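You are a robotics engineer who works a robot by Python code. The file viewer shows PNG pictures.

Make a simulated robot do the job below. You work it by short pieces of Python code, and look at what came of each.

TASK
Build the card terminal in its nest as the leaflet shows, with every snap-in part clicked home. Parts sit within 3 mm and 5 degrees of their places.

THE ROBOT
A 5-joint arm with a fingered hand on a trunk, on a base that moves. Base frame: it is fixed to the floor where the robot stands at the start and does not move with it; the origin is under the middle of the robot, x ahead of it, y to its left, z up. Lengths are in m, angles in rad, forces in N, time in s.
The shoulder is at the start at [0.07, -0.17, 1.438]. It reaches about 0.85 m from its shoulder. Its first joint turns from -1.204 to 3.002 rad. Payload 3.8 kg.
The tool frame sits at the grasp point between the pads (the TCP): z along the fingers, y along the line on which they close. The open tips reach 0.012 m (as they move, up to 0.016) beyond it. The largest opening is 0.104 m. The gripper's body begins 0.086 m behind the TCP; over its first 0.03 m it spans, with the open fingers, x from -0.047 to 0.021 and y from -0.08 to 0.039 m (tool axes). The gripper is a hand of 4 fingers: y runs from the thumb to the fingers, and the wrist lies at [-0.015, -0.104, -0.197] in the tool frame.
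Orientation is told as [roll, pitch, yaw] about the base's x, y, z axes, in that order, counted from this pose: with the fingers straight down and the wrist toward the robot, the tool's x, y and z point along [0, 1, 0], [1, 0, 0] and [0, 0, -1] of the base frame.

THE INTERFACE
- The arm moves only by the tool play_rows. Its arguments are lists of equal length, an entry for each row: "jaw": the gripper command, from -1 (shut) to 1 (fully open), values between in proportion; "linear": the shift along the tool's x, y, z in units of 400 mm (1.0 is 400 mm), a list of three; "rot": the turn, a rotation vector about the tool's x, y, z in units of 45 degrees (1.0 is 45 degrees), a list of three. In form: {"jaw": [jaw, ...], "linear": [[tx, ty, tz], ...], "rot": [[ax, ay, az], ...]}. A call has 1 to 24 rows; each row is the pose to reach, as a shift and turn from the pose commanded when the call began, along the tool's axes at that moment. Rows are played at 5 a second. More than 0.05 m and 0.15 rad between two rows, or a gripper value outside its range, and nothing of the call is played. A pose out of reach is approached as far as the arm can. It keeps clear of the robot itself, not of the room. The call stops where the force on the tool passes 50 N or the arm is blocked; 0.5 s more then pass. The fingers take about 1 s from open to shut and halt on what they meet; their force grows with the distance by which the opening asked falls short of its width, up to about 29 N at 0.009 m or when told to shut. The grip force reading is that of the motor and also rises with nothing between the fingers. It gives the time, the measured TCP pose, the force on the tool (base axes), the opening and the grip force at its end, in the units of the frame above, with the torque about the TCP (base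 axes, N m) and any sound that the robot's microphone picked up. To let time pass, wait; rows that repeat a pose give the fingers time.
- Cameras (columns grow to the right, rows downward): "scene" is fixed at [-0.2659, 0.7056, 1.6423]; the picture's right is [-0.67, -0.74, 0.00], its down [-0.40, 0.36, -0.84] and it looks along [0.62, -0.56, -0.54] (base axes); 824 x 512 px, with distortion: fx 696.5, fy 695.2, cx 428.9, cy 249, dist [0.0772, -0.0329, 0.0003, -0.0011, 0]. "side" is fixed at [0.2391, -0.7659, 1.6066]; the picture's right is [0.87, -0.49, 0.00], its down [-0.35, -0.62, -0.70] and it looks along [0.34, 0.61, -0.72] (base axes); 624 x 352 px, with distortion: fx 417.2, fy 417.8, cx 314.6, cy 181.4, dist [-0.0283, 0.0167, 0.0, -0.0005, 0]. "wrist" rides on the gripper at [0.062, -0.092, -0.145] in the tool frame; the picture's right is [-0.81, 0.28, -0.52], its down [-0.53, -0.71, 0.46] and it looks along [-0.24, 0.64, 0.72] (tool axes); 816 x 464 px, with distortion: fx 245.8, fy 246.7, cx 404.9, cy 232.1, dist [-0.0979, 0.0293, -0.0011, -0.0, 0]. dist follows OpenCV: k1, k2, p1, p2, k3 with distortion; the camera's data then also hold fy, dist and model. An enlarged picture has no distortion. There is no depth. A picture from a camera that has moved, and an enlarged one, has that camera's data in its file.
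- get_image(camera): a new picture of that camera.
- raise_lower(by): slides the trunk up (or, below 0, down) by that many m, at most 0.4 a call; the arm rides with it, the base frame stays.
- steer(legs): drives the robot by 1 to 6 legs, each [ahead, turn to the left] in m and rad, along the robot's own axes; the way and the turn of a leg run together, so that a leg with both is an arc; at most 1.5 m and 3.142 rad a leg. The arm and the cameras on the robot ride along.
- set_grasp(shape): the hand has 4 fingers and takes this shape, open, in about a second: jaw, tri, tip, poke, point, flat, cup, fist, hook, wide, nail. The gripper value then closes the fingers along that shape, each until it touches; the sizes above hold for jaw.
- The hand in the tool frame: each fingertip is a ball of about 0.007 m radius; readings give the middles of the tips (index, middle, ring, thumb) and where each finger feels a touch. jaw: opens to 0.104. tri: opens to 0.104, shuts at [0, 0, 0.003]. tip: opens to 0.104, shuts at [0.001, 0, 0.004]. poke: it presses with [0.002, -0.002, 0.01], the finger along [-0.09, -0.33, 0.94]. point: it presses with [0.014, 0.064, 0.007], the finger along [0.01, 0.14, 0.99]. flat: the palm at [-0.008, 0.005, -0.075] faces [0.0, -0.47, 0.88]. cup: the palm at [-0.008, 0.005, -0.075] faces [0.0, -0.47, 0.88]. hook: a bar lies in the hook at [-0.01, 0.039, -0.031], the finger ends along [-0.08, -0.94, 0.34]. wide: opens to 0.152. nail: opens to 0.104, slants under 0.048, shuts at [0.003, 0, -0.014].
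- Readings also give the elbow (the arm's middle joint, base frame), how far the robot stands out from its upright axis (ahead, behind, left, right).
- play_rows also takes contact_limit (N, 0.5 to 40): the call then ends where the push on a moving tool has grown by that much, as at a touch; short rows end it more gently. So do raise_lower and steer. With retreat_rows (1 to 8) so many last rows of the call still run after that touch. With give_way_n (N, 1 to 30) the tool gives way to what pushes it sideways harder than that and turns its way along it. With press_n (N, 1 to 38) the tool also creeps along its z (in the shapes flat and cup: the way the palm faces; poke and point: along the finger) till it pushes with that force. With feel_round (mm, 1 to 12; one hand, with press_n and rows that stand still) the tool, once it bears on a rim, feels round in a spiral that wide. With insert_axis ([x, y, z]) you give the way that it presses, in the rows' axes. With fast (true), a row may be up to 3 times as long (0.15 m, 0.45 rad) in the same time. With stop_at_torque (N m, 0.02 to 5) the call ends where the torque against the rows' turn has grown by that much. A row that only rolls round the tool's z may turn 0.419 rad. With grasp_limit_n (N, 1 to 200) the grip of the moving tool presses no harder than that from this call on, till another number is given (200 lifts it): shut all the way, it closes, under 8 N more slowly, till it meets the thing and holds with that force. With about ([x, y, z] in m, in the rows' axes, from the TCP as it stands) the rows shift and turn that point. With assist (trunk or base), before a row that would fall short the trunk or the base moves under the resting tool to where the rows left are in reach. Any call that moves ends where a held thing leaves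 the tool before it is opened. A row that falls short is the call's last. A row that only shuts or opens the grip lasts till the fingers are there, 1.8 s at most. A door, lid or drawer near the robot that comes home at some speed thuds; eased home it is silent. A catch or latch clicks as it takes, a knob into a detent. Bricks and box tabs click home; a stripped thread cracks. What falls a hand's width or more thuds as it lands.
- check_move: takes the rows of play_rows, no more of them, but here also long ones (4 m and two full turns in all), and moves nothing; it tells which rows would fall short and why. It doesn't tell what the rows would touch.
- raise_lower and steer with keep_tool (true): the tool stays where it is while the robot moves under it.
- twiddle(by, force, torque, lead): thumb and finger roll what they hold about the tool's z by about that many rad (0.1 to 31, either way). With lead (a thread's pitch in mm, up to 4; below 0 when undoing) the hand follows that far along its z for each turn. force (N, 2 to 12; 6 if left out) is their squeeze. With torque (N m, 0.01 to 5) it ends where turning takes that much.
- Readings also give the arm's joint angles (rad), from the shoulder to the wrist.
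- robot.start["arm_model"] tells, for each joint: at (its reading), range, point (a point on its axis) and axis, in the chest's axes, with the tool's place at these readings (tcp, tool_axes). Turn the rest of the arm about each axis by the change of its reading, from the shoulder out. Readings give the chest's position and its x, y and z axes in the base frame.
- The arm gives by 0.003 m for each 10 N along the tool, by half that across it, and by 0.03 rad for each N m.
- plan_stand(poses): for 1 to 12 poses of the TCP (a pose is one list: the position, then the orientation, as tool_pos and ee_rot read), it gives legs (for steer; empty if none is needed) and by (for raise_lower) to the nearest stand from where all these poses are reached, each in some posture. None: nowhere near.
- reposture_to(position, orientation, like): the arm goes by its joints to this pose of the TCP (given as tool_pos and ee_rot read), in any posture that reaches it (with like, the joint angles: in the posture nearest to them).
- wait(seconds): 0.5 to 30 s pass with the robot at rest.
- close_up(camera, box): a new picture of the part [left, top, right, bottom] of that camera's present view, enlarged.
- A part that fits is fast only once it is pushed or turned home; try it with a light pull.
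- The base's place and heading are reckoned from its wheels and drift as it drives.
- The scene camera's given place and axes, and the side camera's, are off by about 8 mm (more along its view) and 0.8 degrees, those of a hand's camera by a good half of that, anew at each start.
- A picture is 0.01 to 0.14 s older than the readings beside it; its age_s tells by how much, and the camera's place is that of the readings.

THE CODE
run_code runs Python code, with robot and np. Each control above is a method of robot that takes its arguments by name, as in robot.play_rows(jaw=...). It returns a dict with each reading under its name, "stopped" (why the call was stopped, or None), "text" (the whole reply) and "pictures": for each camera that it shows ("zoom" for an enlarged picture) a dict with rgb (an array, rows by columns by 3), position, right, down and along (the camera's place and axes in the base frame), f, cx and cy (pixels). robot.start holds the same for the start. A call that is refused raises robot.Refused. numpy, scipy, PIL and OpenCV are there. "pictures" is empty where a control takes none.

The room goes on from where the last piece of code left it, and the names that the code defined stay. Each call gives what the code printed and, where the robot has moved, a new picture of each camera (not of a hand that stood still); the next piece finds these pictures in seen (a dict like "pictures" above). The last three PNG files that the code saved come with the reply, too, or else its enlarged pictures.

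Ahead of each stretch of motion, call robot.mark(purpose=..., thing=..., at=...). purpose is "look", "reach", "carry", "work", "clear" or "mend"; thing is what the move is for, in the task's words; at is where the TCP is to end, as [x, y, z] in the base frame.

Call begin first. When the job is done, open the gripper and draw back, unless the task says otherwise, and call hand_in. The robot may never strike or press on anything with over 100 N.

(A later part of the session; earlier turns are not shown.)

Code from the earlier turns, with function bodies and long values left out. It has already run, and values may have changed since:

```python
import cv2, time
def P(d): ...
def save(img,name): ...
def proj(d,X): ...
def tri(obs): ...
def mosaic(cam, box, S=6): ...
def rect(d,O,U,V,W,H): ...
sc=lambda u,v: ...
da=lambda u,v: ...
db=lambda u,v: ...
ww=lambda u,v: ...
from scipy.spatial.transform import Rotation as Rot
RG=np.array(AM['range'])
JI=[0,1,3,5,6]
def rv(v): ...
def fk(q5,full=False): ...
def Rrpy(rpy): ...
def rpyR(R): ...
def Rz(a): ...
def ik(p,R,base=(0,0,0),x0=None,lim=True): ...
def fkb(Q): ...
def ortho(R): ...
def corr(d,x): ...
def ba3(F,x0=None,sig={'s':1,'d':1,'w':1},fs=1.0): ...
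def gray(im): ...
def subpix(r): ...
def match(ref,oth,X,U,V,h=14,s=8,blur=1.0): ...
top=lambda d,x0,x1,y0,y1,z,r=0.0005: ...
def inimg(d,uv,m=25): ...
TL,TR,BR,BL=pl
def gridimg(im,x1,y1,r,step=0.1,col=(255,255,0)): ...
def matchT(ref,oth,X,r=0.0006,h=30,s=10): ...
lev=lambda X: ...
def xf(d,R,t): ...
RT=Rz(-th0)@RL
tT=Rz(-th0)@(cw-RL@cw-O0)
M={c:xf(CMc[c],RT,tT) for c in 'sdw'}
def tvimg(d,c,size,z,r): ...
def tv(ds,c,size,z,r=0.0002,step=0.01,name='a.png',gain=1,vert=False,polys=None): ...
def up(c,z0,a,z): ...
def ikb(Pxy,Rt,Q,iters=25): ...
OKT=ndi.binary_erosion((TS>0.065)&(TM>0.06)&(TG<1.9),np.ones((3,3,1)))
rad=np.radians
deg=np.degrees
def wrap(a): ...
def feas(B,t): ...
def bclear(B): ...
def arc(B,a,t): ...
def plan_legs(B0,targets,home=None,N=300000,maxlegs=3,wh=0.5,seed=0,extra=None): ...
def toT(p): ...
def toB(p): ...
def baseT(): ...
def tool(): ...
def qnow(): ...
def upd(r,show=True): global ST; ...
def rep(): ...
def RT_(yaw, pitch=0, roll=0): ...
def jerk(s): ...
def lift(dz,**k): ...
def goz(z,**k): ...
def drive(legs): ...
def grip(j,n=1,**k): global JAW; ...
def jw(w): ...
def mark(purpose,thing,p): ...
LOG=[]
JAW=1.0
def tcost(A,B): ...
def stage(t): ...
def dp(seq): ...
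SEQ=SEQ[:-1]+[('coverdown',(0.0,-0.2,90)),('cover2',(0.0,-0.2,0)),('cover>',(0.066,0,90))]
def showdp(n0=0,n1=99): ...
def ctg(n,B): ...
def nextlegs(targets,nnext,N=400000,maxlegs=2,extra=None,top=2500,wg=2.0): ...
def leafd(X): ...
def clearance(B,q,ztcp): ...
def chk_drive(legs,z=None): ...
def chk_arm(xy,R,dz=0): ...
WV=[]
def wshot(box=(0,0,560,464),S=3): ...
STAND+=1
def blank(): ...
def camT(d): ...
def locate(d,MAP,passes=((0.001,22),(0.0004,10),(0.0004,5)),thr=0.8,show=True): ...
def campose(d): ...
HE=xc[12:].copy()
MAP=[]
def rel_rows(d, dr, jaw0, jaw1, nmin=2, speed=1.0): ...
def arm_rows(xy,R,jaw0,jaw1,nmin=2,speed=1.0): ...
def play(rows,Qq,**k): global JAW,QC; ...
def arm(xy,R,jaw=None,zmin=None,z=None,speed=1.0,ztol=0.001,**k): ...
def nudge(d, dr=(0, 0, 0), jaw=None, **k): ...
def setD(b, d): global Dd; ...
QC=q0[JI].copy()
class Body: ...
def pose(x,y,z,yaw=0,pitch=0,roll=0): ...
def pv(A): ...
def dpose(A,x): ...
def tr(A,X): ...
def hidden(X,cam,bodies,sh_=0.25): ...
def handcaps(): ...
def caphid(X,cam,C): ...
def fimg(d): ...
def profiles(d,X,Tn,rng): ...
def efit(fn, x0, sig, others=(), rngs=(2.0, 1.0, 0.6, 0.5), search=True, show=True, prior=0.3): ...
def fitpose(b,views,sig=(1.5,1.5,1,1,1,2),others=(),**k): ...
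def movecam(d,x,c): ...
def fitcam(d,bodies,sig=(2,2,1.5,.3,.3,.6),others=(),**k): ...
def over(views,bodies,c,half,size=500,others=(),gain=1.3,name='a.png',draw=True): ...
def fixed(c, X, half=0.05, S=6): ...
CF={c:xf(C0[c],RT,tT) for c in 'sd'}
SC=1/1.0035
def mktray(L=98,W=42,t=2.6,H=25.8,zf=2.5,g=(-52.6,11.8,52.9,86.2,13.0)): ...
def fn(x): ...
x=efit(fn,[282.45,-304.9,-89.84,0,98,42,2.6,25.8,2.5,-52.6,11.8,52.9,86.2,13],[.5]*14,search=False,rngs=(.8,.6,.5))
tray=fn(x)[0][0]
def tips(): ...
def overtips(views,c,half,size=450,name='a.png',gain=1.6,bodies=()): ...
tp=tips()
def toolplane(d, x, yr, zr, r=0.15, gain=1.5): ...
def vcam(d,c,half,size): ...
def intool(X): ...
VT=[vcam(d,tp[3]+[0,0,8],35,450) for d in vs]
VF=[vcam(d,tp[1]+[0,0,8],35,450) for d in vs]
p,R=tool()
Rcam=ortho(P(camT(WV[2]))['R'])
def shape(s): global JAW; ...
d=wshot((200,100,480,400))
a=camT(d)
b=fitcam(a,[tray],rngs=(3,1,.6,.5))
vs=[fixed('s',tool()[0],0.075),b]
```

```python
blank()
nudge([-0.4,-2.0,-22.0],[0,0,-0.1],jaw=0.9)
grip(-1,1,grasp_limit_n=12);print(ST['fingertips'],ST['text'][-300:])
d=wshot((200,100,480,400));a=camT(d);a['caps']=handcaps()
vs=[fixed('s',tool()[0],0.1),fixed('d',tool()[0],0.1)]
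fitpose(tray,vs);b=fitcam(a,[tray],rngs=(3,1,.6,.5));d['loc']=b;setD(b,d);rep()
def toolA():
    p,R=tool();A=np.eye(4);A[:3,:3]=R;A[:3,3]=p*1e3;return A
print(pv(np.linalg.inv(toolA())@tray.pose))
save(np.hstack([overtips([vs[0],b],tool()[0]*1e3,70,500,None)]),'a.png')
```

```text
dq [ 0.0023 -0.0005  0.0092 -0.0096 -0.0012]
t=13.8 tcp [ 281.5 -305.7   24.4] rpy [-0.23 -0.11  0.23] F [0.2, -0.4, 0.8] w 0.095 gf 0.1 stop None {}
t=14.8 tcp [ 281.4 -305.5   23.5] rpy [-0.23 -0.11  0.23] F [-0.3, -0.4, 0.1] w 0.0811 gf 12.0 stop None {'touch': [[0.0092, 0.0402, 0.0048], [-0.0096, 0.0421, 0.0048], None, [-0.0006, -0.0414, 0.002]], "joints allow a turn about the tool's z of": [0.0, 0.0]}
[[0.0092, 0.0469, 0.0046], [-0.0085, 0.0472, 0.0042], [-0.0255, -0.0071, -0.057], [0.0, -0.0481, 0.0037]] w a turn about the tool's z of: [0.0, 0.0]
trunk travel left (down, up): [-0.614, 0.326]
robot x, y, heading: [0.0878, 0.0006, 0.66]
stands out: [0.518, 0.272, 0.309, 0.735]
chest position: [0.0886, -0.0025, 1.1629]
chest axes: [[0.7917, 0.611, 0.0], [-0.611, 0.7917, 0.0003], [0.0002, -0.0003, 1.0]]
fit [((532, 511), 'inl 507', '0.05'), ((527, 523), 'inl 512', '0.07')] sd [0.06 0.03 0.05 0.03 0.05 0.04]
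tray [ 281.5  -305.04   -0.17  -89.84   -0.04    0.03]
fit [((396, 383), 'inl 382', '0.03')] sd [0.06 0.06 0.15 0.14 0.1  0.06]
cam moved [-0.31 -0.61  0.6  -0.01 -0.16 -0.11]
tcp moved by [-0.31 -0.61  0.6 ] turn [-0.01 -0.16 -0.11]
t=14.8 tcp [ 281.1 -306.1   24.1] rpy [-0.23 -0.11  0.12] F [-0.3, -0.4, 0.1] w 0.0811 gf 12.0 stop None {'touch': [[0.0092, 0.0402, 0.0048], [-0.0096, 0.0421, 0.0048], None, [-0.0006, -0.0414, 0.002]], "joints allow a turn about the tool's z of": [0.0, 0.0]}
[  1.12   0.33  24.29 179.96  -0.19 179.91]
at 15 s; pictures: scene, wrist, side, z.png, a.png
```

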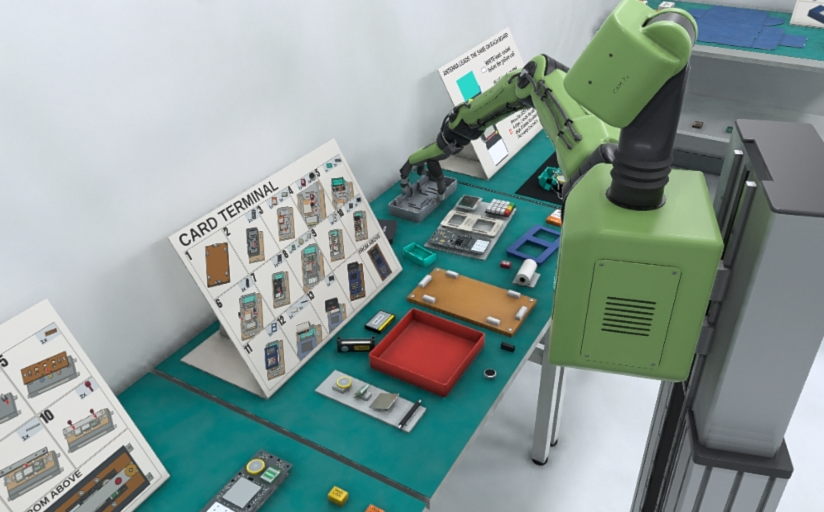

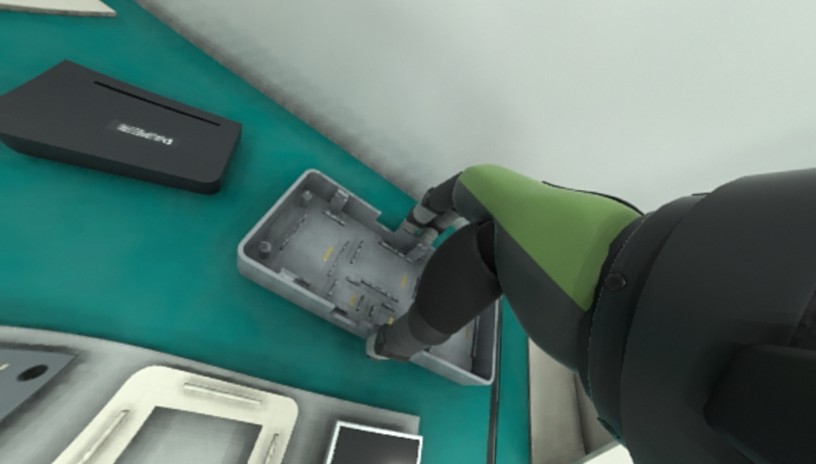

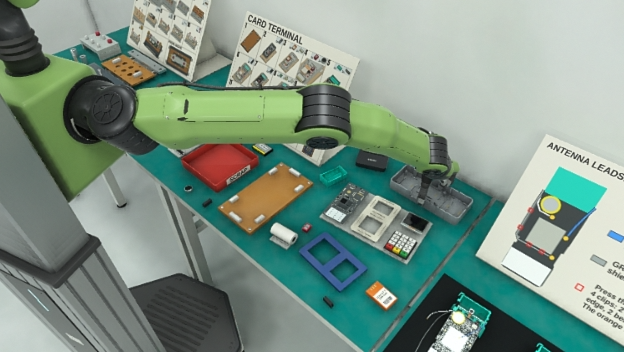

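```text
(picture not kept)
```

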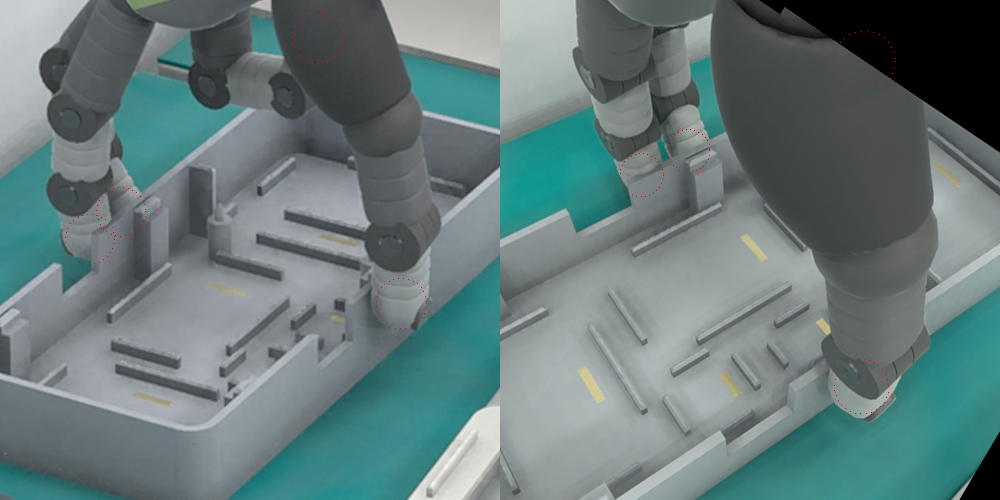

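```python
blank()
def mknest(L=110,W=58,H=10,xs=68,hl=13,yi=42.5,yo=50.5,xi=98.5,xo=106.5,he=17,hb=15):
    b=Body('nest');b.box(-L,L,-W,W,-0.2,H,c=1,vert=True)
    for sx in(1,-1):
        for sy in(1,-1):
            b.box(sx*xs-hl,sx*xs+hl,*sorted((sy*yi,sy*yo)),H,hb,top=False);b.occ(sx*xs-hl+2,sx*xs+hl-2,sy*(yi+2),sy*(yo-2),H,19)
        b.box(*sorted((sx*xi,sx*xo)),-he,he,H,hb,top=False);b.occ(sx*(xi+2),sx*(xo-2),-he+2,he-2,H,19)
    return b
def fn(x):
    b=mknest(*x[3:]);b.pose=pose(x[0],x[1],0,x[2]);return [b],[M['s'],M['d'],WV[1]['loc'],WV[0]['loc']]
x=efit(fn,[0,0,0,110,58,10,68,13,42.5,50.5,98.5,106.5,17,15],[.5]*3+[1]*11,search=False,rngs=(2,1.5,1,.6,.5));print(x);nest=fn(x)[0][0]
over([M['s'],WV[1]['loc']],[nest],(85,25,12),45,600)
HELD=np.linalg.inv(toolA())@tray.pose
L=nextlegs([(0.001,0,90)],2)
```

```text
fit [((446, 420), 'inl 393', '0.07'), ((454, 283), 'inl 240', '0.11'), ((312, 311), 'inl 216', '0.15'), ((444, 424), 'inl 365', '0.06')] sd [0.03 0.02 0.02 0.04 0.03 0.04 0.06 0.06 0.05 0.06 0.05 0.14 0.08 1.73]
[  0.0356  -0.0693   0.0705 110.7859  58.8918   9.8439  67.9432  11.8468  42.5828  52.3167  98.5468 106.4886  18.0431  15.    ]
(np.float64(149.7), [[-0.158, 0.964]], array([-0.463,  0.095, 73.497]), array([ 0.04, -0.47]))
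(np.float64(151.2), [[-0.161, 0.962], [0.0, -0.002]], array([-0.465,  0.093, 73.275]), array([ 0.04, -0.47]))
at 15 s; pictures: z.png, a.png
```

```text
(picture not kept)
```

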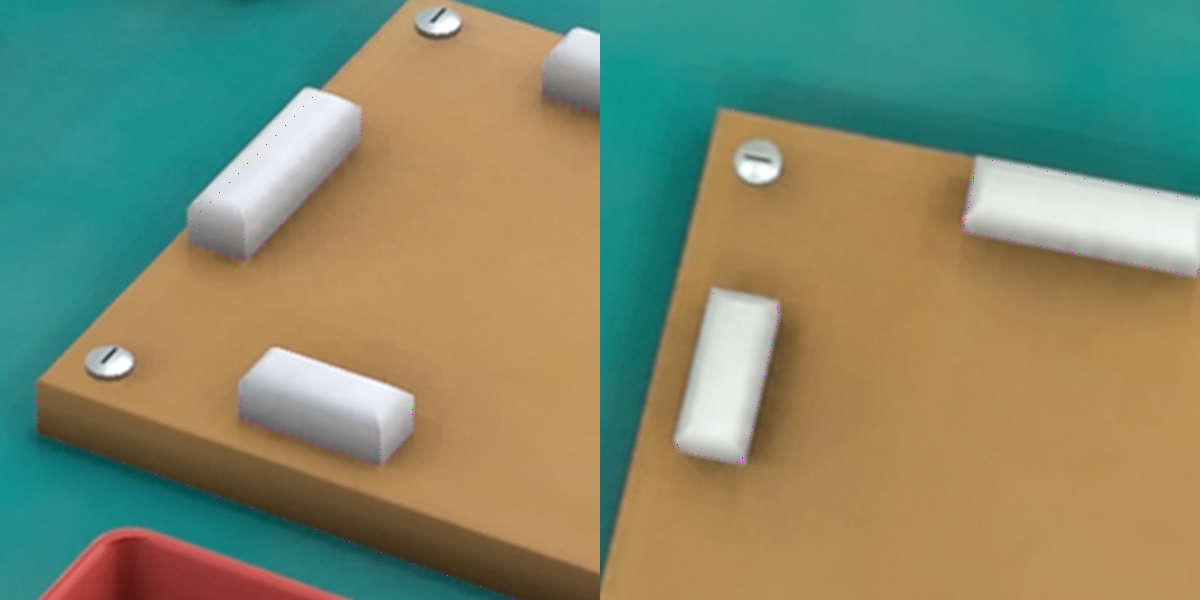

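```python
blank()
def mknest():
    b=Body('nest');H=9.8;b.box(-110.9,110.9,-58.95,58.95,-0.2,H,c=1,vert=True)
    for sx in(1,-1):
        for sy in(1,-1):
            b.box(sx*68-12,sx*68+12,*sorted((sy*42.6,sy*52.4)),H,15,top=False);b.occ(sx*68-10,sx*68+10,sy*44.6,sy*50.4,H,19.5)
        b.box(*sorted((sx*98.6,sx*108.4)),-18,18,H,15,top=False);b.occ(sx*100.6,sx*106.4,-16,16,H,19.5)
    b.pose=pose(0.035,-0.07,0,0.07);return b
nest=mknest()
OKT[:18]=False
S_,V_,nx_=dp(SEQ);showdp(1,8)
L=nextlegs([(0.001,0,90)],2)
```

```text
1 tray> [-0.52  0.06] 60 cost 3.5 rel [ 0.21 -0.48]
2 bat [-0.64 -0.12] 50 cost 3.0 rel [ 0.19 -0.63]
3 bat> [-0.42  0.4 ] 10 cost 9.4 rel [ 0.34 -0.45]
4 reader [-0.42  0.4 ] 10 cost 0.0 rel [ 0.48 -0.35]
5 reader> [-0.6   0.28] 20 cost 5.7 rel [ 0.41 -0.45]
6 switch [-0.6   0.28] 20 cost 0.0 rel [ 0.41 -0.6 ]
7 switch> [-0.6   0.28] 20 cost 0.0 rel [ 0.47 -0.49]
(np.float64(152.7), [[-0.219, 0.721]], array([-0.523,  0.07 , 59.592]), array([ 0.21, -0.49]))
(np.float64(154.0), [[-0.083, 0.394], [-0.122, 0.306]], array([-0.508,  0.071, 58.408]), array([ 0.21, -0.47]))
at 15 s; pictures: z.png
```

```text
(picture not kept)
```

```python
blank()
lib=r'''
def after(legs):
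    B=baseT()[None]
    for a,t in legs:B=arc(B,a,t)
    return B[0]
def pre_target(xy,R,legs):
    B1=after(legs);B0=baseT();Rr=Rz(B0[2]-B1[2]);p=Rr@np.r_[np.array(xy)-B1[:2],0]
    return p[:2]+B0[:2],Rr@R
def drive_clear(legs,q,z):
    B=baseT()[None];m=[]
    for a,t in legs:
        for f in np.linspace(0,1,9): m.append(clearance(arc(B,a*f,t*f)[0],q,z))
        B=arc(B,a,t)
    return min(m)
def goto(xy,R,legs,zt,z=None,jaw=None,first=None,dry=False):
    # zt: least TCP height on the way; z: height at the end
    global STAND
    jaw=JAW if jaw is None else jaw
    if not legs: 
        if not dry: arm(xy,R,jaw,zmin=zt,z=z)
        return
    xy0,R0_=pre_target(xy,R,legs);rows,zs,Qq=arm_rows(xy0,R0_,JAW,jaw);pre=max(0,zt-zs.min())
    cA=min(min(clearance(baseT(),q,z_+pre) for q,z_ in zip(Qq,zs)),drive_clear(legs,Qq[-1],zs[-1]+pre))
    cB=min(drive_clear(legs,QC,zs[0]+pre),min(clearance(after(legs),q,z_+pre) for q,z_ in zip(Qq,zs)))
    print('clear arm-first %.3f drive-first %.3f'%(cA,cB),'pre %.3f'%pre,'z end %.3f'%(zs[-1]+pre),'rows',len(zs)-1,'q',Qq[-1].round(2),'via',np.round(xy0,2))
    if dry: return
    first=first or ('drive' if cB>0.04 else 'arm')
    if {'arm':cA,'drive':cB}[first]<0.01: raise Exception('no clear order')
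    if pre>0.002: upd(robot.raise_lower(by=float(pre)),False)
    if first=='arm':
        play(rows,Qq);r=upd(robot.steer(legs=[[float(a),float(b)] for a,b in legs]),False)
    else:
        r=upd(robot.steer(legs=[[float(a),float(b)] for a,b in legs]),False)
        if r['stopped'] is None:
            rows,zs,Qq=arm_rows(xy,R,JAW,jaw)
            if zs.min()<zt-0.01: upd(robot.raise_lower(by=float(zt-zs.min())),False)
            play(rows,Qq)
    STAND+=1;b=baseT();print('base',b[:2],deg(b[2]).round(1),r['stopped'])
    if z is not None and r['stopped'] is None and ST['stopped'] is None: goz(z)
    else: rep()
def toolA():
    p,R=tool();A=np.eye(4);A[:3,:3]=R;A[:3,3]=p*1e3;return A
def look(bodies,box=(130,60,560,464),rngs=(6,2,1,.6,.5),sig=(4,4,2,.3,.3,.8),others=(),S=3):
    d=wshot(box,S);a=camT(d);a['caps']=handcaps();b=fitcam(a,bodies,sig=sig,rngs=rngs,others=others);d['loc']=b;setD(b,d);return b
def rep():
    p,R=tool();known=set(robot.start.keys())|{"joints allow a turn about the tool's z of",'touch'}
    print('t=%.1f'%ST['time'],'tcp',(p*1e3).round(1),'rpy',deg(rpyR(R)).round(2),'F',ST['ft_force'],'w',ST['gripper_width'],'gf',ST['grip_force'],'stop',ST['stopped'],{k:v for k,v in ST.items() if k not in known})
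'''
open('lib6.py','w').write(lib);exec(lib)
L=[[-0.219,0.721]]
mark('carry','bottom shell',[0.001,0,0.034])
goto([0.001,0],RT_(90),L,0.085,z=0.075,first='arm')
tray.pose=toolA()@HELD
vs=[fixed('s',tool()[0]-[0,0,.02],0.11),fixed('d',tool()[0]-[0,0,.02],0.11)]
over(vs,[tray,nest],tool()[0]*1e3-[0,0,25],120,600)
```

```text
clear arm-first 0.027 drive-first -0.020 pre 0.262 z end 0.085 rows 13 q [-1.08  1.32  1.47  0.42  0.86] via [-0.01 -0.19]
dq [ 0.1596  0.3229 -0.2511 -0.0882  0.8028]
base [-0.5217  0.0674] 60.3 None
t=27.9 tcp [198.6  89.6  73.7] rpy [ 0.74 -0.34 58.85] F [1.4, -1.2, -0.5] w 0.0001 gf 11.6 stop None {'stops so far': '1, the hardest at 62 N'}
at 28 s; hardest force stop 62 N; pictures: scene, wrist, side, z.png, a.png
```

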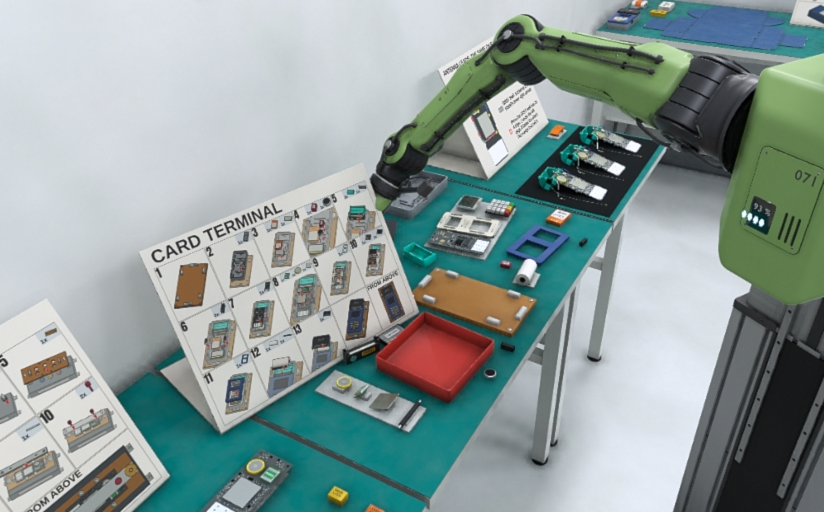

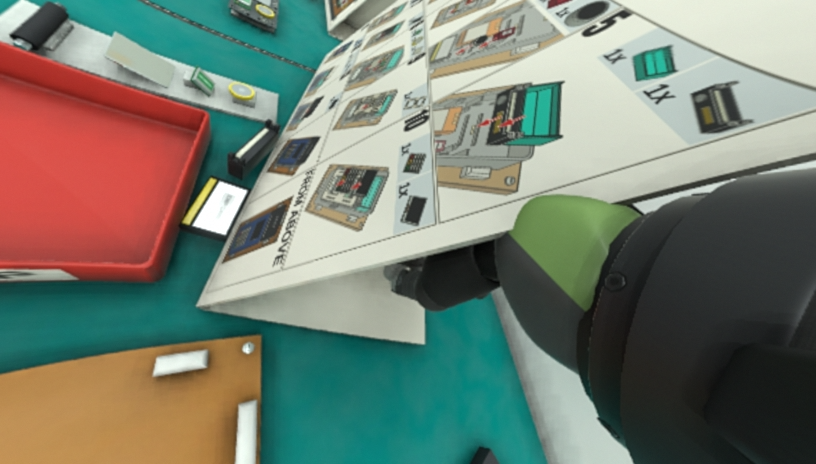

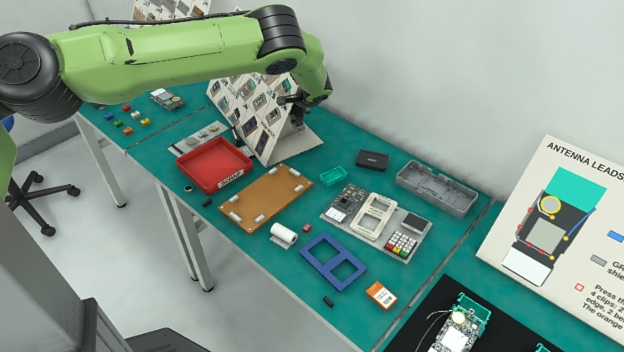

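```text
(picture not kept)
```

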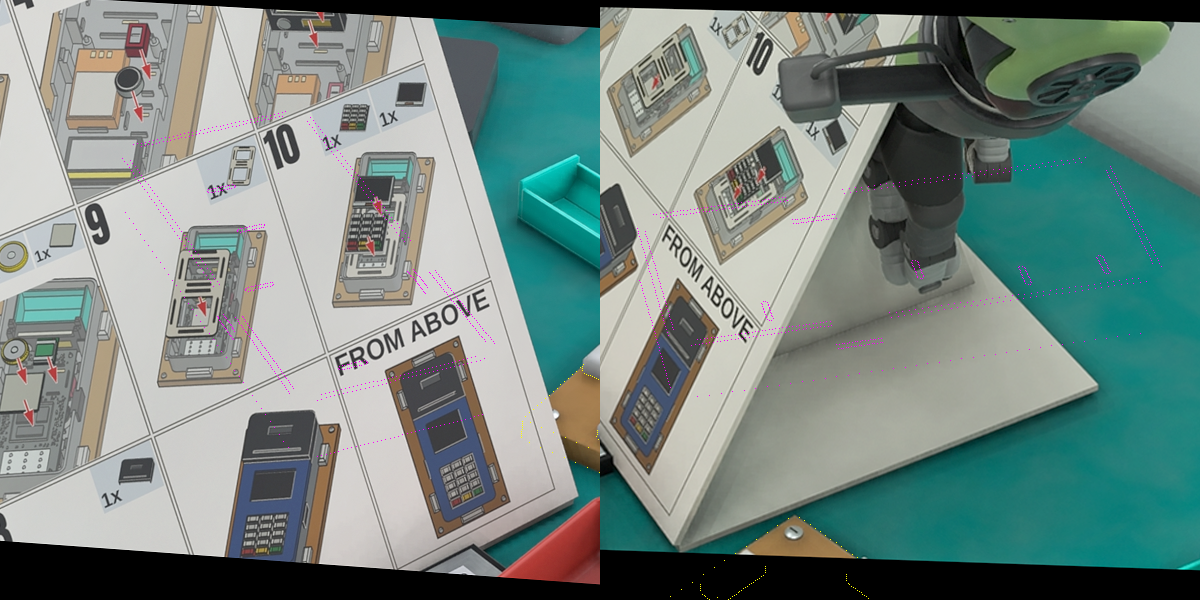

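```python
blank()
for s in LOG[-4:]: print(s['text'].replace('\n',' | ')[:1100]);print()
M2={}
for c,cam,box in (('s','scene',[130,110,640,440]),('d','side',[155,5,490,325])):
    d=mosaic(cam,box,4)
    for k in('position','right','down','along'): d[k]=CF[c][k]
    M2[c]=d
tv([M2['s']],(0.1,0.02),(0.52,1.0),0.003,0.0007,0.05,'a.png');tv([M2['d']],(0.1,0.02),(0.52,1.0),0.003,0.0007,0.05,'b.png')
```

```text
time: 16.7 | tool_pos: [0.8624, -0.2684, 0.9365] | ee_rot: [0.008, 0.0, 0.348] | ft_force: [-0.5, 0.2, -0.1] | moment: [0.0, -0.01, 0.05] | gripper_width: 0.0323 | grip_force: 12.5 | shape: tri | fingertips: [[0.0072, 0.0188, 0.0017], [-0.0089, 0.0213, 0.0027], [-0.0252, -0.0039, -0.0661], [0.0013, -0.0122, 0.0]] | joint angles: [-1.007, 1.901, 0.0, 0.958, 0.0, 0.422, 2.161] | elbow: [0.5284, -0.2824, 1.2838] | trunk travel left (down, up): [-0.702, 0.238] | robot x, y, heading: [0.0878, 0.0005, 0.66] | stands out: [0.508, 0.272, 0.309, 0.738] | chest position: [0.0887, -0.0013, 1.2485] | chest axes: [[0.7917, 0.6109, -0.0004], [-0.6109, 0.7917, 0.0008], [0.0008, -0.0004, 1.0]] | stopped: the held thing left the tool; the commanded pose is now the measured one

time: 18.9 | tool_pos: [0.7614, -0.2644, 0.8449] | ee_rot: [0.006, -0.002, 0.624] | ft_force: [0.5, 0.4, 3.3] | moment: [0.01, 0.01, -0.03] | gripper_width: 0.0001 | grip_force: 12.2 | shape: tri | fingertips: [[0.0087, 0.0034, 0.0043], [-0.0102, 0.0027, 0.0033], [-0.0251, -0.0069, -0.063], [-0.0003, -0.0021, 0.0019]] | joint angles: [-0.923, 1.639, 0.0, 1.222, 0.0, 0.333, 1.667] | elbow: [0.4813, -0.3364, 1.242] | joints allow a turn about the tool's z of: [0.0, 0.0] | trunk travel left (down, up): [-0.703, 0.237] | robot x, y, heading: [0.0878, 0.0006, 0.66] | stands out: [0.418, 0.272, 0.309, 0.678] | chest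 position: [0.0866, -0.002, 1.2501] | chest axes: [[0.7916, 0.611, 0.0004], [-0.611, 0.7916, 0.0001], [-0.0003, -0.0003, 1.0]] | stops so far: 1, the hardest at 62 N | stopped in row 7: the force on the tool passed its limit at 62 N (the readings are from after the stop); the commanded pose is now the measured one

time: 26.6 | tool_pos: [0.65, 0.0782, 0.8445] | ee_rot: [0.009, -0.006, 1.368] | ft_force: [1.0, -0.8, -0.9] | moment: [0.07, 0.1, 0.0] | gripper_width: 0.0001 | grip_force: 11.8 | shape: tri | fingertips: [[0.0087, 0.0034, 0.0043], [-0.0102, 0.0027, 0.0033], [-0.0244, -0.0042, -0.0662], [-0.0016, -0.0019, 0.002]] | joint angles: [-0.922, 1.635, 0.0, 1.22, 0.0, 0.34, 1.665] | elbow: [0.4967, -0.1631, 1.2385] | trunk travel left (down, up): [-0.703, 0.237] | robot x, y, heading: [-0.0216, -0.1836, 1.394] | stands out: [0.417, 0.272, 0.309, 0.679] | chest position: [-0.0261, -0.1824, 1.2502] | chest axes: [[0.1716, 0.9852, 0.0002], [-0.9852, 0.1716, 0.0006], [0.0005, -0.0003, 1.0]] | stops so far: 1, the hardest at 62 N

time: 27.9 | tool_pos: [0.6498, 0.0781, 0.8943] | ee_rot: [0.013, -0.006, 1.368] | ft_force: [1.4, -1.2, -0.5] | moment: [0.15, 0.11, 0.06] | gripper_width: 0.0001 | grip_force: 11.6 | shape: tri | fingertips: [[0.0087, 0.0034, 0.0043], [-0.0102, 0.0027, 0.0033], [-0.0244, -0.0042, -0.0662], [-0.0016, -0.0019, 0.002]] | joint angles: [-0.918, 1.63, 0.0, 1.218, 0.0, 0.344, 1.662] | elbow: [0.4926, -0.1659, 1.2902] | trunk travel left (down, up): [-0.754, 0.186] | robot x, y, heading: [-0.0216, -0.1835, 1.394] | stands out: [0.417, 0.272, 0.309, 0.679] | chest position: [-0.0237, -0.1827, 1.3011] | chest axes: [[0.1716, 0.9852, 0.0], [-0.9852, 0.1716, 0.0008], [0.0008, -0.0001, 1.0]] | stops so far: 1, the hardest at 62 N
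at 28 s; pictures: z.png, a.png, b.png
```

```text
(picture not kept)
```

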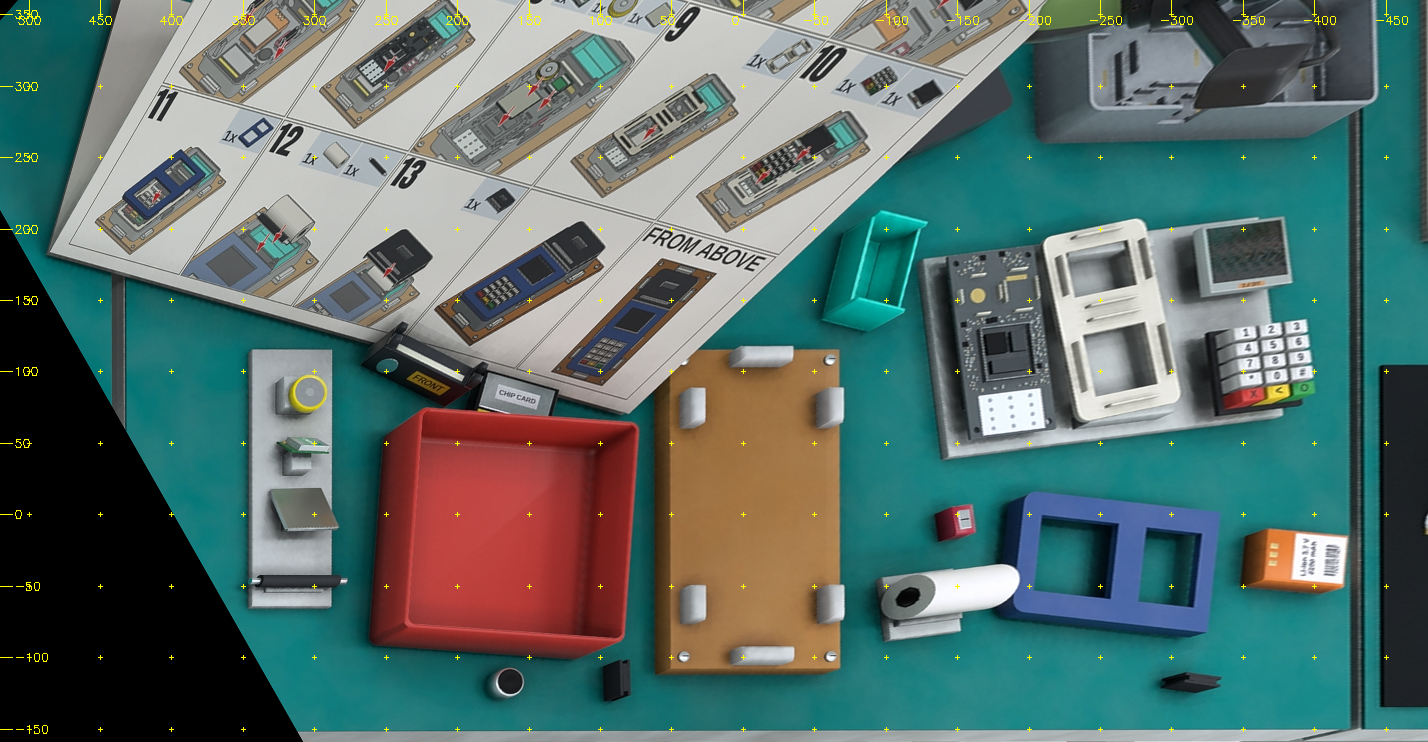

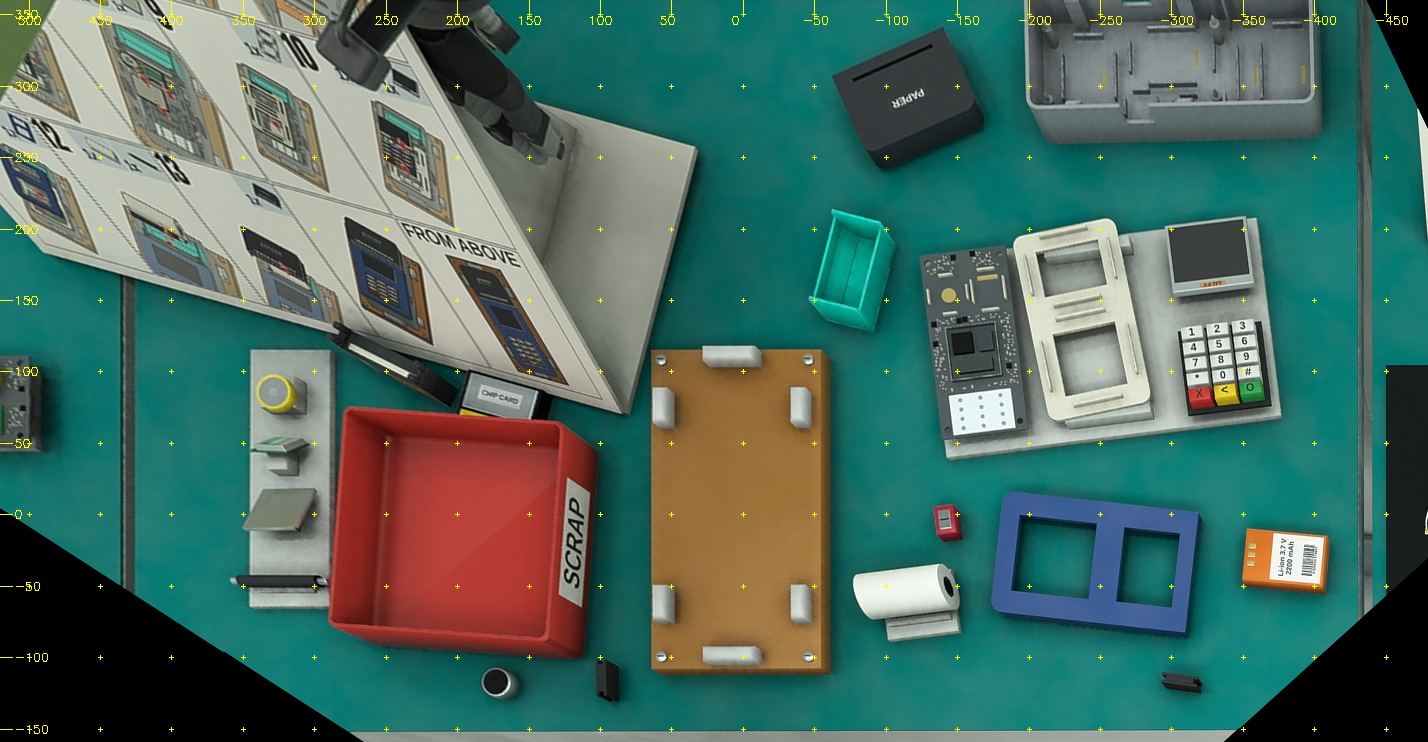

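```python
blank()
lib=r'''
class Stop(Exception): pass
def upd(r,show=True,ok=False):
    global ST,QC
    ST={k:v for k,v in r.items() if k!='pictures'};LOG.append(ST)
    snd=[l for l in r['text'].split('\n') if any(w in l.lower() for w in('sound','click','thud','heard','crack','fell short','falls short','short by'))]
    if snd: print('>>',snd)
    if show: rep()
    if r['stopped'] is not None:
        QC=qnow()
        if not ok:
            if not show: rep()
            raise Stop(r['stopped'])
    return r
def rep():
    p,R=tool();known=set(robot.start.keys())|{"joints allow a turn about the tool's z of",'touch','stops so far'}
    print('t=%.1f'%ST['time'],'tcp',(p*1e3).round(1),'rpy',deg(rpyR(R)).round(2),'F',ST['ft_force'],'w',ST['gripper_width'],'gf',ST['grip_force'],ST['stopped'] or '',{k:v for k,v in ST.items() if k not in known} or '')
def lift(dz,ok=False,**k):
    while abs(dz)>0.4: upd(robot.raise_lower(by=float(np.sign(dz)*0.4),**k),False);dz-=np.sign(dz)*0.4
    return upd(robot.raise_lower(by=float(dz),**k),ok=ok)
def play(rows,Qq,ok=False,**k):
    global QC,JAW
    JAW=rows['jaw'][-1];r=upd(robot.play_rows(**rows,**k),False,ok)
    if r['stopped'] is None:
        dq=qnow()-Qq[-1];QC=Qq[-1].copy()
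        if np.abs(dq).max()>0.015: print('dq',dq)
        if np.abs(dq).max()>0.06: rep();QC=qnow();raise Stop('arm not where planned')
    return r
def q_rows(Qq,jaw0,jaw1):
    p0,R0_=fk(Qq[0]);PR=[fk(q) for q in Qq[1:]];n=len(PR)
    return dict(jaw=[float(jaw0+(jaw1-jaw0)*min(1,(i+1)/n)) for i in range(n)],linear=[(R0_.T@(p-p0)/0.4).tolist() for p,R in PR],rot=[(cv2.Rodrigues(R0_.T@R)[0].ravel()/(np.pi/4)).tolist() for p,R in PR])
def fkT(q,B=None,dz=0):
    # tool pose in the table frame for joints q, anchored on the present pose
    B0=baseT();B=B0 if B is None else B;p0,R0_=fk(QC);pt,Rt=tool();off=Rz(-B0[2])@(pt-[B0[0],B0[1],0])-p0
    p,R=fk(q);return Rz(B[2])@(p+off)+[B[0],B[1],dz],Rz(B[2])@R
'''
open('lib7.py','w').write(lib);exec(lib)
QC=np.mean([np.array(s['joint angles'])[JI] for s in LOG[-3:]],0)
LM=[m for m in MAP if m['k'][0]=='L']
def guess(A): 
    Ai=np.linalg.inv(A);return lambda d:xf(d,Ai[:3,:3],Ai[:3,3]/1e3)
def leafpose(A,d):
    a=guess(A)(d);b=locate(a,LM,passes=((0.001,22),(0.0004,10),(0.0004,5)));pa,Ra=campose(d);pb,Rb=campose(b)
    A=np.eye(4);A[:3,:3]=Ra@Rb.T;A[:3,3]=(pa-A[:3,:3]@pb)*1e3;return A
A=pose(0,0,0,-15.2);A[:3,3]=np.array([72,78,0])-A[:3,:3]@[165,-25,0]
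LA=leafpose(A,M2['s']);print(pv(LA))
LC=np.array([(RT@p+tT)*SC*1e3 for p in (TL,TR,BR,BL)]);print(LC.round(0));print(tr(LA,LC).round(0))
a=camT(WV[-1]);d=wshot((0,0,620,464),2);a=camT(d)
# wrist camera against the nest
a['caps']=handcaps();b=fitcam(a,[nest],sig=(6,6,2,.3,.3,1),rngs=(10,3,1,.6));setD(b,d);rep();print(baseT())
dd=fixed('d',np.array([0.22,0.08,0.12]),0.19,4)
save(np.hstack([over([dd],[nest],(210,80,120),170,650,name=None),cv2.resize(d['rgb'],None,fx=650/d['rgb'].shape[0],fy=650/d['rgb'].shape[0],interpolation=cv2.INTER_AREA)[:650]]),'a.png')
```

```text
located: n 194 inl 194 med px 0.14 sd [0.36 0.36 0.1  0.28 0.29 0.17]
[-88.41 152.12  -3.65 -15.76  -1.22   0.03]
[[319. 395. 265.]
 [320. -22. 266.]
 [169. -24.   6.]
 [167. 397.  11.]]
[[320. 448. 268.]
 [208.  46. 269.]
 [ 68.  83.   6.]
 [180. 489.  12.]]
fit [((111, 64), 'inl 43', '0.10')] sd [0.58 0.73 1.97 0.51 0.5  0.19]
cam moved [ 1.27 -2.8  -1.52  0.05 -0.04 -0.63]
tcp moved by [ 1.27 -2.8  -1.52] turn [ 0.05 -0.04 -0.63]
t=27.9 tcp [199.8  86.8  72.2] rpy [ 0.74 -0.34 58.22] F [1.4, -1.2, -0.5] w 0.0001 gf 11.6  
[-0.5206  0.0726  1.0422]
at 28 s; pictures: z.png, a.png
```

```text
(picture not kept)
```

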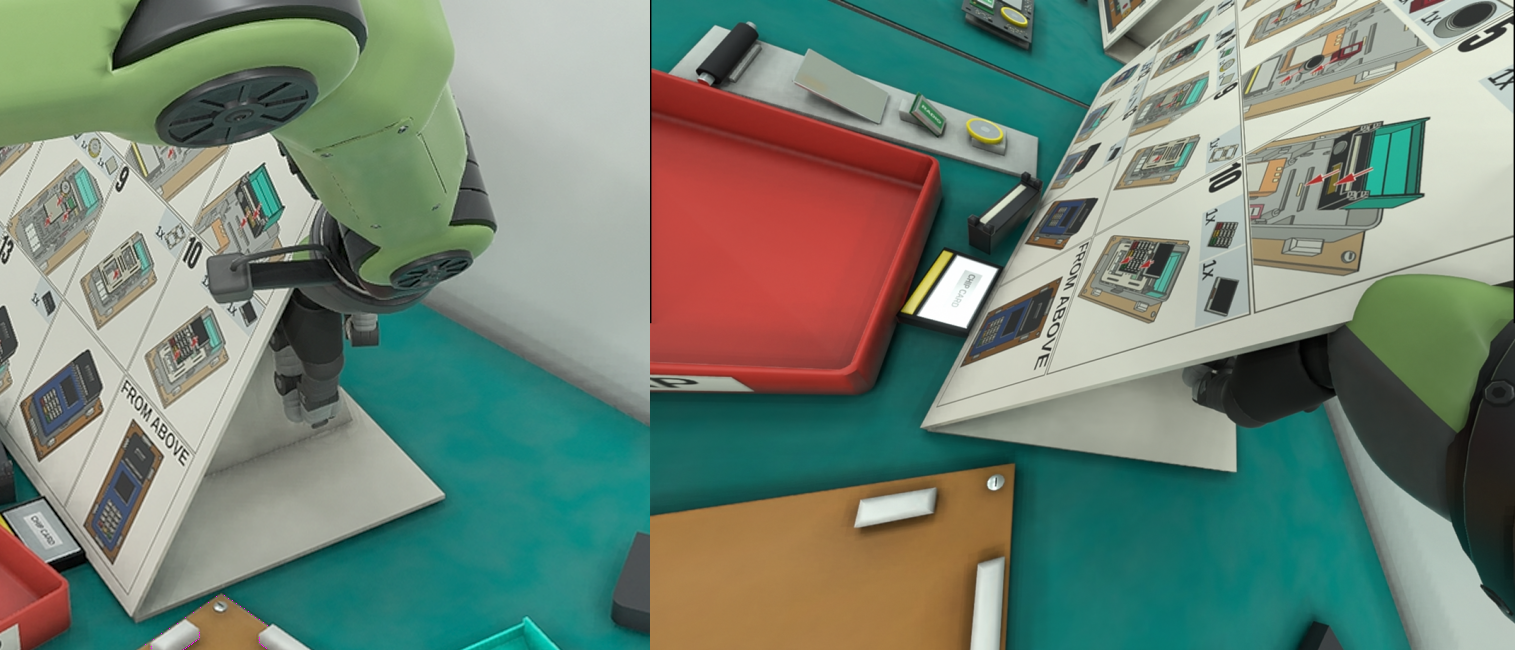

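```python
blank()
def ik5(p,ydir,q,it=40):
    q=q.copy()
    for i in range(it):
        pp,R,axs,pts=fk(q,True);y=R[:,1]
        e=np.r_[p-pp,0.3*(ydir-y)];J=np.r_[np.cross(axs,pp-pts).T,0.3*np.cross(axs,y).T]
        if np.linalg.norm(e)<1e-6:break
        d=np.linalg.solve(J.T@J+1e-6*np.eye(5),J.T@e);q+=d/max(1,np.abs(d).max()/0.3)
    return q,np.linalg.norm(e),np.linalg.svd(J,compute_uv=False)[-1]
LA0=pose(0,0,0,-15.76);LA0[:3,3]=np.r_[tr(LA,LC[2:3])[0,:2],0]-LA0[:3,:3]@np.r_[LC[2,:2],0]
Gl=np.array([266,-9,170.]);nl=np.array([0.865,0,-0.502]);dl=np.array([-0.502,0,-0.865])
G0=tr(LA0,Gl[None])[0];print(G0)
def lpath(G0,n=8,a0=-15.76):
    return [((G0+(Gl+[4,0,0]-G0)*s)/1e3,Rz(rad(a0*(1-s)))) for s in np.linspace(0,1,n)]
Lb=[[-0.06,-0.095]];B1=after(Lb);print(B1,fkT(QC,B1)[0])
for B in [B1,arc(B1[None],0.06,0)[0],arc(B1[None],0.1,-0.2)[0],arc(B1[None],0.12,-0.4)[0]]:
  for ph in (10,25,40):
    Rl=Rz(rad(-15.76));z=Rl@(np.cos(rad(ph))*np.array([0,1,0])+np.sin(rad(ph))*dl);y=Rl@nl;R=np.c_[np.cross(y,z),y,z]
    x,e,s=ik(G0/1e3+[0,0,0.82],R,base=B,x0=np.r_[QC,1.25])
    if e>1e-4: print(B.round(2),ph,'no',round(e,3));continue
    q=x[:5];out=[]
    for g,Rl in lpath(G0):
        Rb=Rz(-B[2]);q,e,s=ik5(Rb@(g+[0,0,.82]-[B[0],B[1],x[5]]),Rb@Rl@nl,q);zz=Rl.T@Rz(B[2])@fk(q)[1][:,2]
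        out.append((round(deg(np.arctan2(zz@dl,zz[1]))),round(s,3),round(e,4)))
    print(B.round(2),ph,x.round(2),q.round(2),out[0],out[-1])
```

```text
[164.9848  71.249  170.    ]
[-0.5533  0.0223  0.9472] [ 0.1653 -0.0319  0.0722]
[-0.55  0.02  0.95] 10 [-0.32  0.92  1.19  0.19  2.91  1.42] [0.23 0.69 0.26 1.1  3.06] (10, np.float64(0.067), np.float64(0.0)) (-33, np.float64(0.025), np.float64(0.1215))
[-0.55  0.02  0.95] 25 no 0.06
[-0.55  0.02  0.95] 40 no 0.109
[-0.52  0.07  0.95] 10 no 0.009
[-0.52  0.07  0.95] 25 [-0.6   1.12  1.31  0.17  2.98  1.43] [0.19 0.68 0.09 1.28 3.06] (25, np.float64(0.057), np.float64(0.0)) (-31, np.float64(0.015), np.float64(0.117))
[-0.52  0.07  0.95] 40 no 0.049
[-0.49  0.1   0.75] 10 [-0.45  0.97  1.48  0.12  2.88  1.39] [0.21 0.65 0.35 1.13 3.09] (10, np.float64(0.068), np.float64(0.0)) (-41, np.float64(0.014), np.float64(0.0536))
[-0.49  0.1   0.75] 25 no 0.029
[-0.49  0.1   0.75] 40 no 0.071
[-0.47  0.1   0.55] 10 no 0.073
[-0.47  0.1   0.55] 25 no 0.11
[-0.47  0.1   0.55] 40 no 0.128
at 28 s; pictures: z.png
```

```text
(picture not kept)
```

```python
blank()
def ik5b(Pt,Yd,Q,it=30,wy=0.3):
    Q=Q.copy()
    for i in range(it):
        p,R,axs,pts=fkb(Q);y=R[:,:,1]
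        e=np.c_[Pt-p,wy*(Yd-y)];J=np.concatenate([np.swapaxes(np.cross(axs,p[:,None]-pts),1,2),wy*np.swapaxes(np.cross(axs,y[:,None]),1,2)],1)
        d=np.linalg.solve(np.swapaxes(J,1,2)@J+1e-5*np.eye(5),np.swapaxes(J,1,2)@e[...,None])[...,0];Q+=d/np.maximum(1,np.abs(d).max(1)/0.3)[:,None]
        Q=np.clip(Q,RG[JI,0]+0.05,RG[JI,1]-0.05)
    p,R,axs,pts=fkb(Q);return Q,np.linalg.norm(Pt-p,axis=1),deg(np.arccos(np.clip((R[:,:,1]*Yd).sum(1),-1,1))),R,np.linalg.svd(J,compute_uv=False)[:,-1],pts
g=np.random.default_rng(1);N=30000
Bs=np.c_[g.uniform(-0.6,-0.3,N),g.uniform(-0.2,0.45,N),g.uniform(-0.3,1.6,N)];Hs=g.uniform(1.05,1.48,N);m=bclear(Bs);Bs=Bs[m];Hs=Hs[m];N=len(Bs)
Rb=Rot.from_rotvec(np.outer(-Bs[:,2],[0,0,1])).as_matrix()
res={}
for sgn in (1,-1):
    Q=np.c_[g.uniform(-1,0.5,N),g.uniform(0.5,2,N),g.uniform(0.8,2,N),g.uniform(-1,1,N),g.uniform(-2.8,2.8,N)];ok=np.ones(N,bool);phs=[];svs=[];Ql=[]
    for k,(gp,Rl) in enumerate(lpath(G0,4)):
        Pt=np.einsum('nij,nj->ni',Rb,gp+[0,0,.82]-np.c_[Bs[:,:2],Hs]);Q,ep,ey,R,s_,pts=ik5b(Pt,sgn*Rb@(Rl@nl),Q,40 if k==0 else 15)
        zz=np.einsum('nji,nj->ni',Rb,R[:,:,2])@Rl;ph=deg(np.arctan2(zz@dl,zz[:,1]));ok&=(ep<0.001)&(ey<1)&(ph>-15)&(ph<50);phs.append(ph);svs.append(s_);Ql.append(Q)
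    phs=np.array(phs).T;svs=np.array(svs).T;w=np.where(ok)[0];print(sgn,len(w))
    if len(w):
        c=tcost(B1[None],Bs[w])[0]+np.ptp(phs[w],axis=1)/5-svs[w].min(1)*50
        for i in w[np.argsort(c)[:6]]: print(Bs[i].round(2),Hs[i].round(2),phs[i].round(),svs[i].round(3),Ql[0][i].round(2),Ql[-1][i].round(2),tcost(B1[None],Bs[i][None]).round(1))
```

```text
1 48
[-0.36 -0.01  0.59] 1.25 [47. 42. 42. 48.] [0.07  0.058 0.054 0.062] [-0.78  2.37  2.23 -0.39 -2.55] [-0.81  2.19  1.63  0.33 -2.95] [[9.7]]
[-0.4  -0.18  0.95] 1.29 [44. 43. 42. 45.] [0.091 0.079 0.059 0.051] [-0.93  2.34  2.04 -0.51 -2.27] [-0.87  2.    1.54  0.18 -2.84] [[11.2]]
[-0.33 -0.14  1.24] 1.48 [40. 40. 41. 39.] [0.105 0.085 0.064 0.052] [-0.65  0.83  1.89 -0.63  2.74] [-0.81  1.15  1.42  0.1   2.88] [[12.1]]
[-0.31 -0.1   0.69] 1.26 [ -3.  -8.  -9. -10.] [0.08  0.09  0.071 0.058] [-0.34  0.16  2.35 -0.71  2.19] [-0.38  0.92  1.98 -0.11  2.94] [[11.6]]
[-0.37 -0.15  1.14] 1.44 [30. 29. 28. 23.] [0.109 0.09  0.07  0.058] [-0.52  0.8   1.89 -0.61  2.71] [-0.6   1.06  1.36  0.19  2.89] [[11.6]]
[-0.32 -0.06  0.7 ] 1.34 [  4.  -0.  -4. -11.] [0.095 0.087 0.074 0.07 ] [-0.46  0.38  2.17 -0.49  2.34] [-0.39  0.8   1.68  0.19  2.84] [[10.7]]
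-1 16
[-0.3  -0.09  0.86] 1.08 [45. 38. 26.  9.] [0.104 0.104 0.099 0.099] [-0.18  1.73  1.86  1.07  0.75] [-0.04  1.36  1.34  1.58  0.43] [[11.7]]
[-0.3   0.03  0.63] 1.08 [ 37.  23.   3. -14.] [0.1   0.091 0.093 0.105] [-0.21  1.68  1.85  1.24  0.6 ] [0.11 1.09 1.27 1.71 0.35] [[8.7]]
[-0.34 -0.04  0.76] 1.06 [ 31.  19.   3. -13.] [0.099 0.098 0.1   0.104] [-0.11  1.61  1.78  1.14  0.64] [0.18 1.12 1.2  1.63 0.37] [[10.3]]
[-0.32 -0.09  0.88] 1.08 [45. 37. 23.  5.] [0.107 0.106 0.101 0.101] [-0.18  1.72  1.77  1.14  0.76] [0.01 1.32 1.25 1.63 0.42] [[11.8]]
[-0.32 -0.15  0.94] 1.08 [34. 28. 17.  2.] [0.085 0.091 0.093 0.094] [-0.14  1.61  1.85  0.91  0.65] [0.02 1.28 1.31 1.49 0.37] [[12.6]]
[-0.33 -0.09  0.86] 1.07 [40. 30. 16. -1.] [0.102 0.101 0.098 0.1  ] [-0.16  1.67  1.77  1.11  0.7 ] [0.06 1.25 1.23 1.61 0.38] [[11.6]]
at 28 s; pictures: z.png
```

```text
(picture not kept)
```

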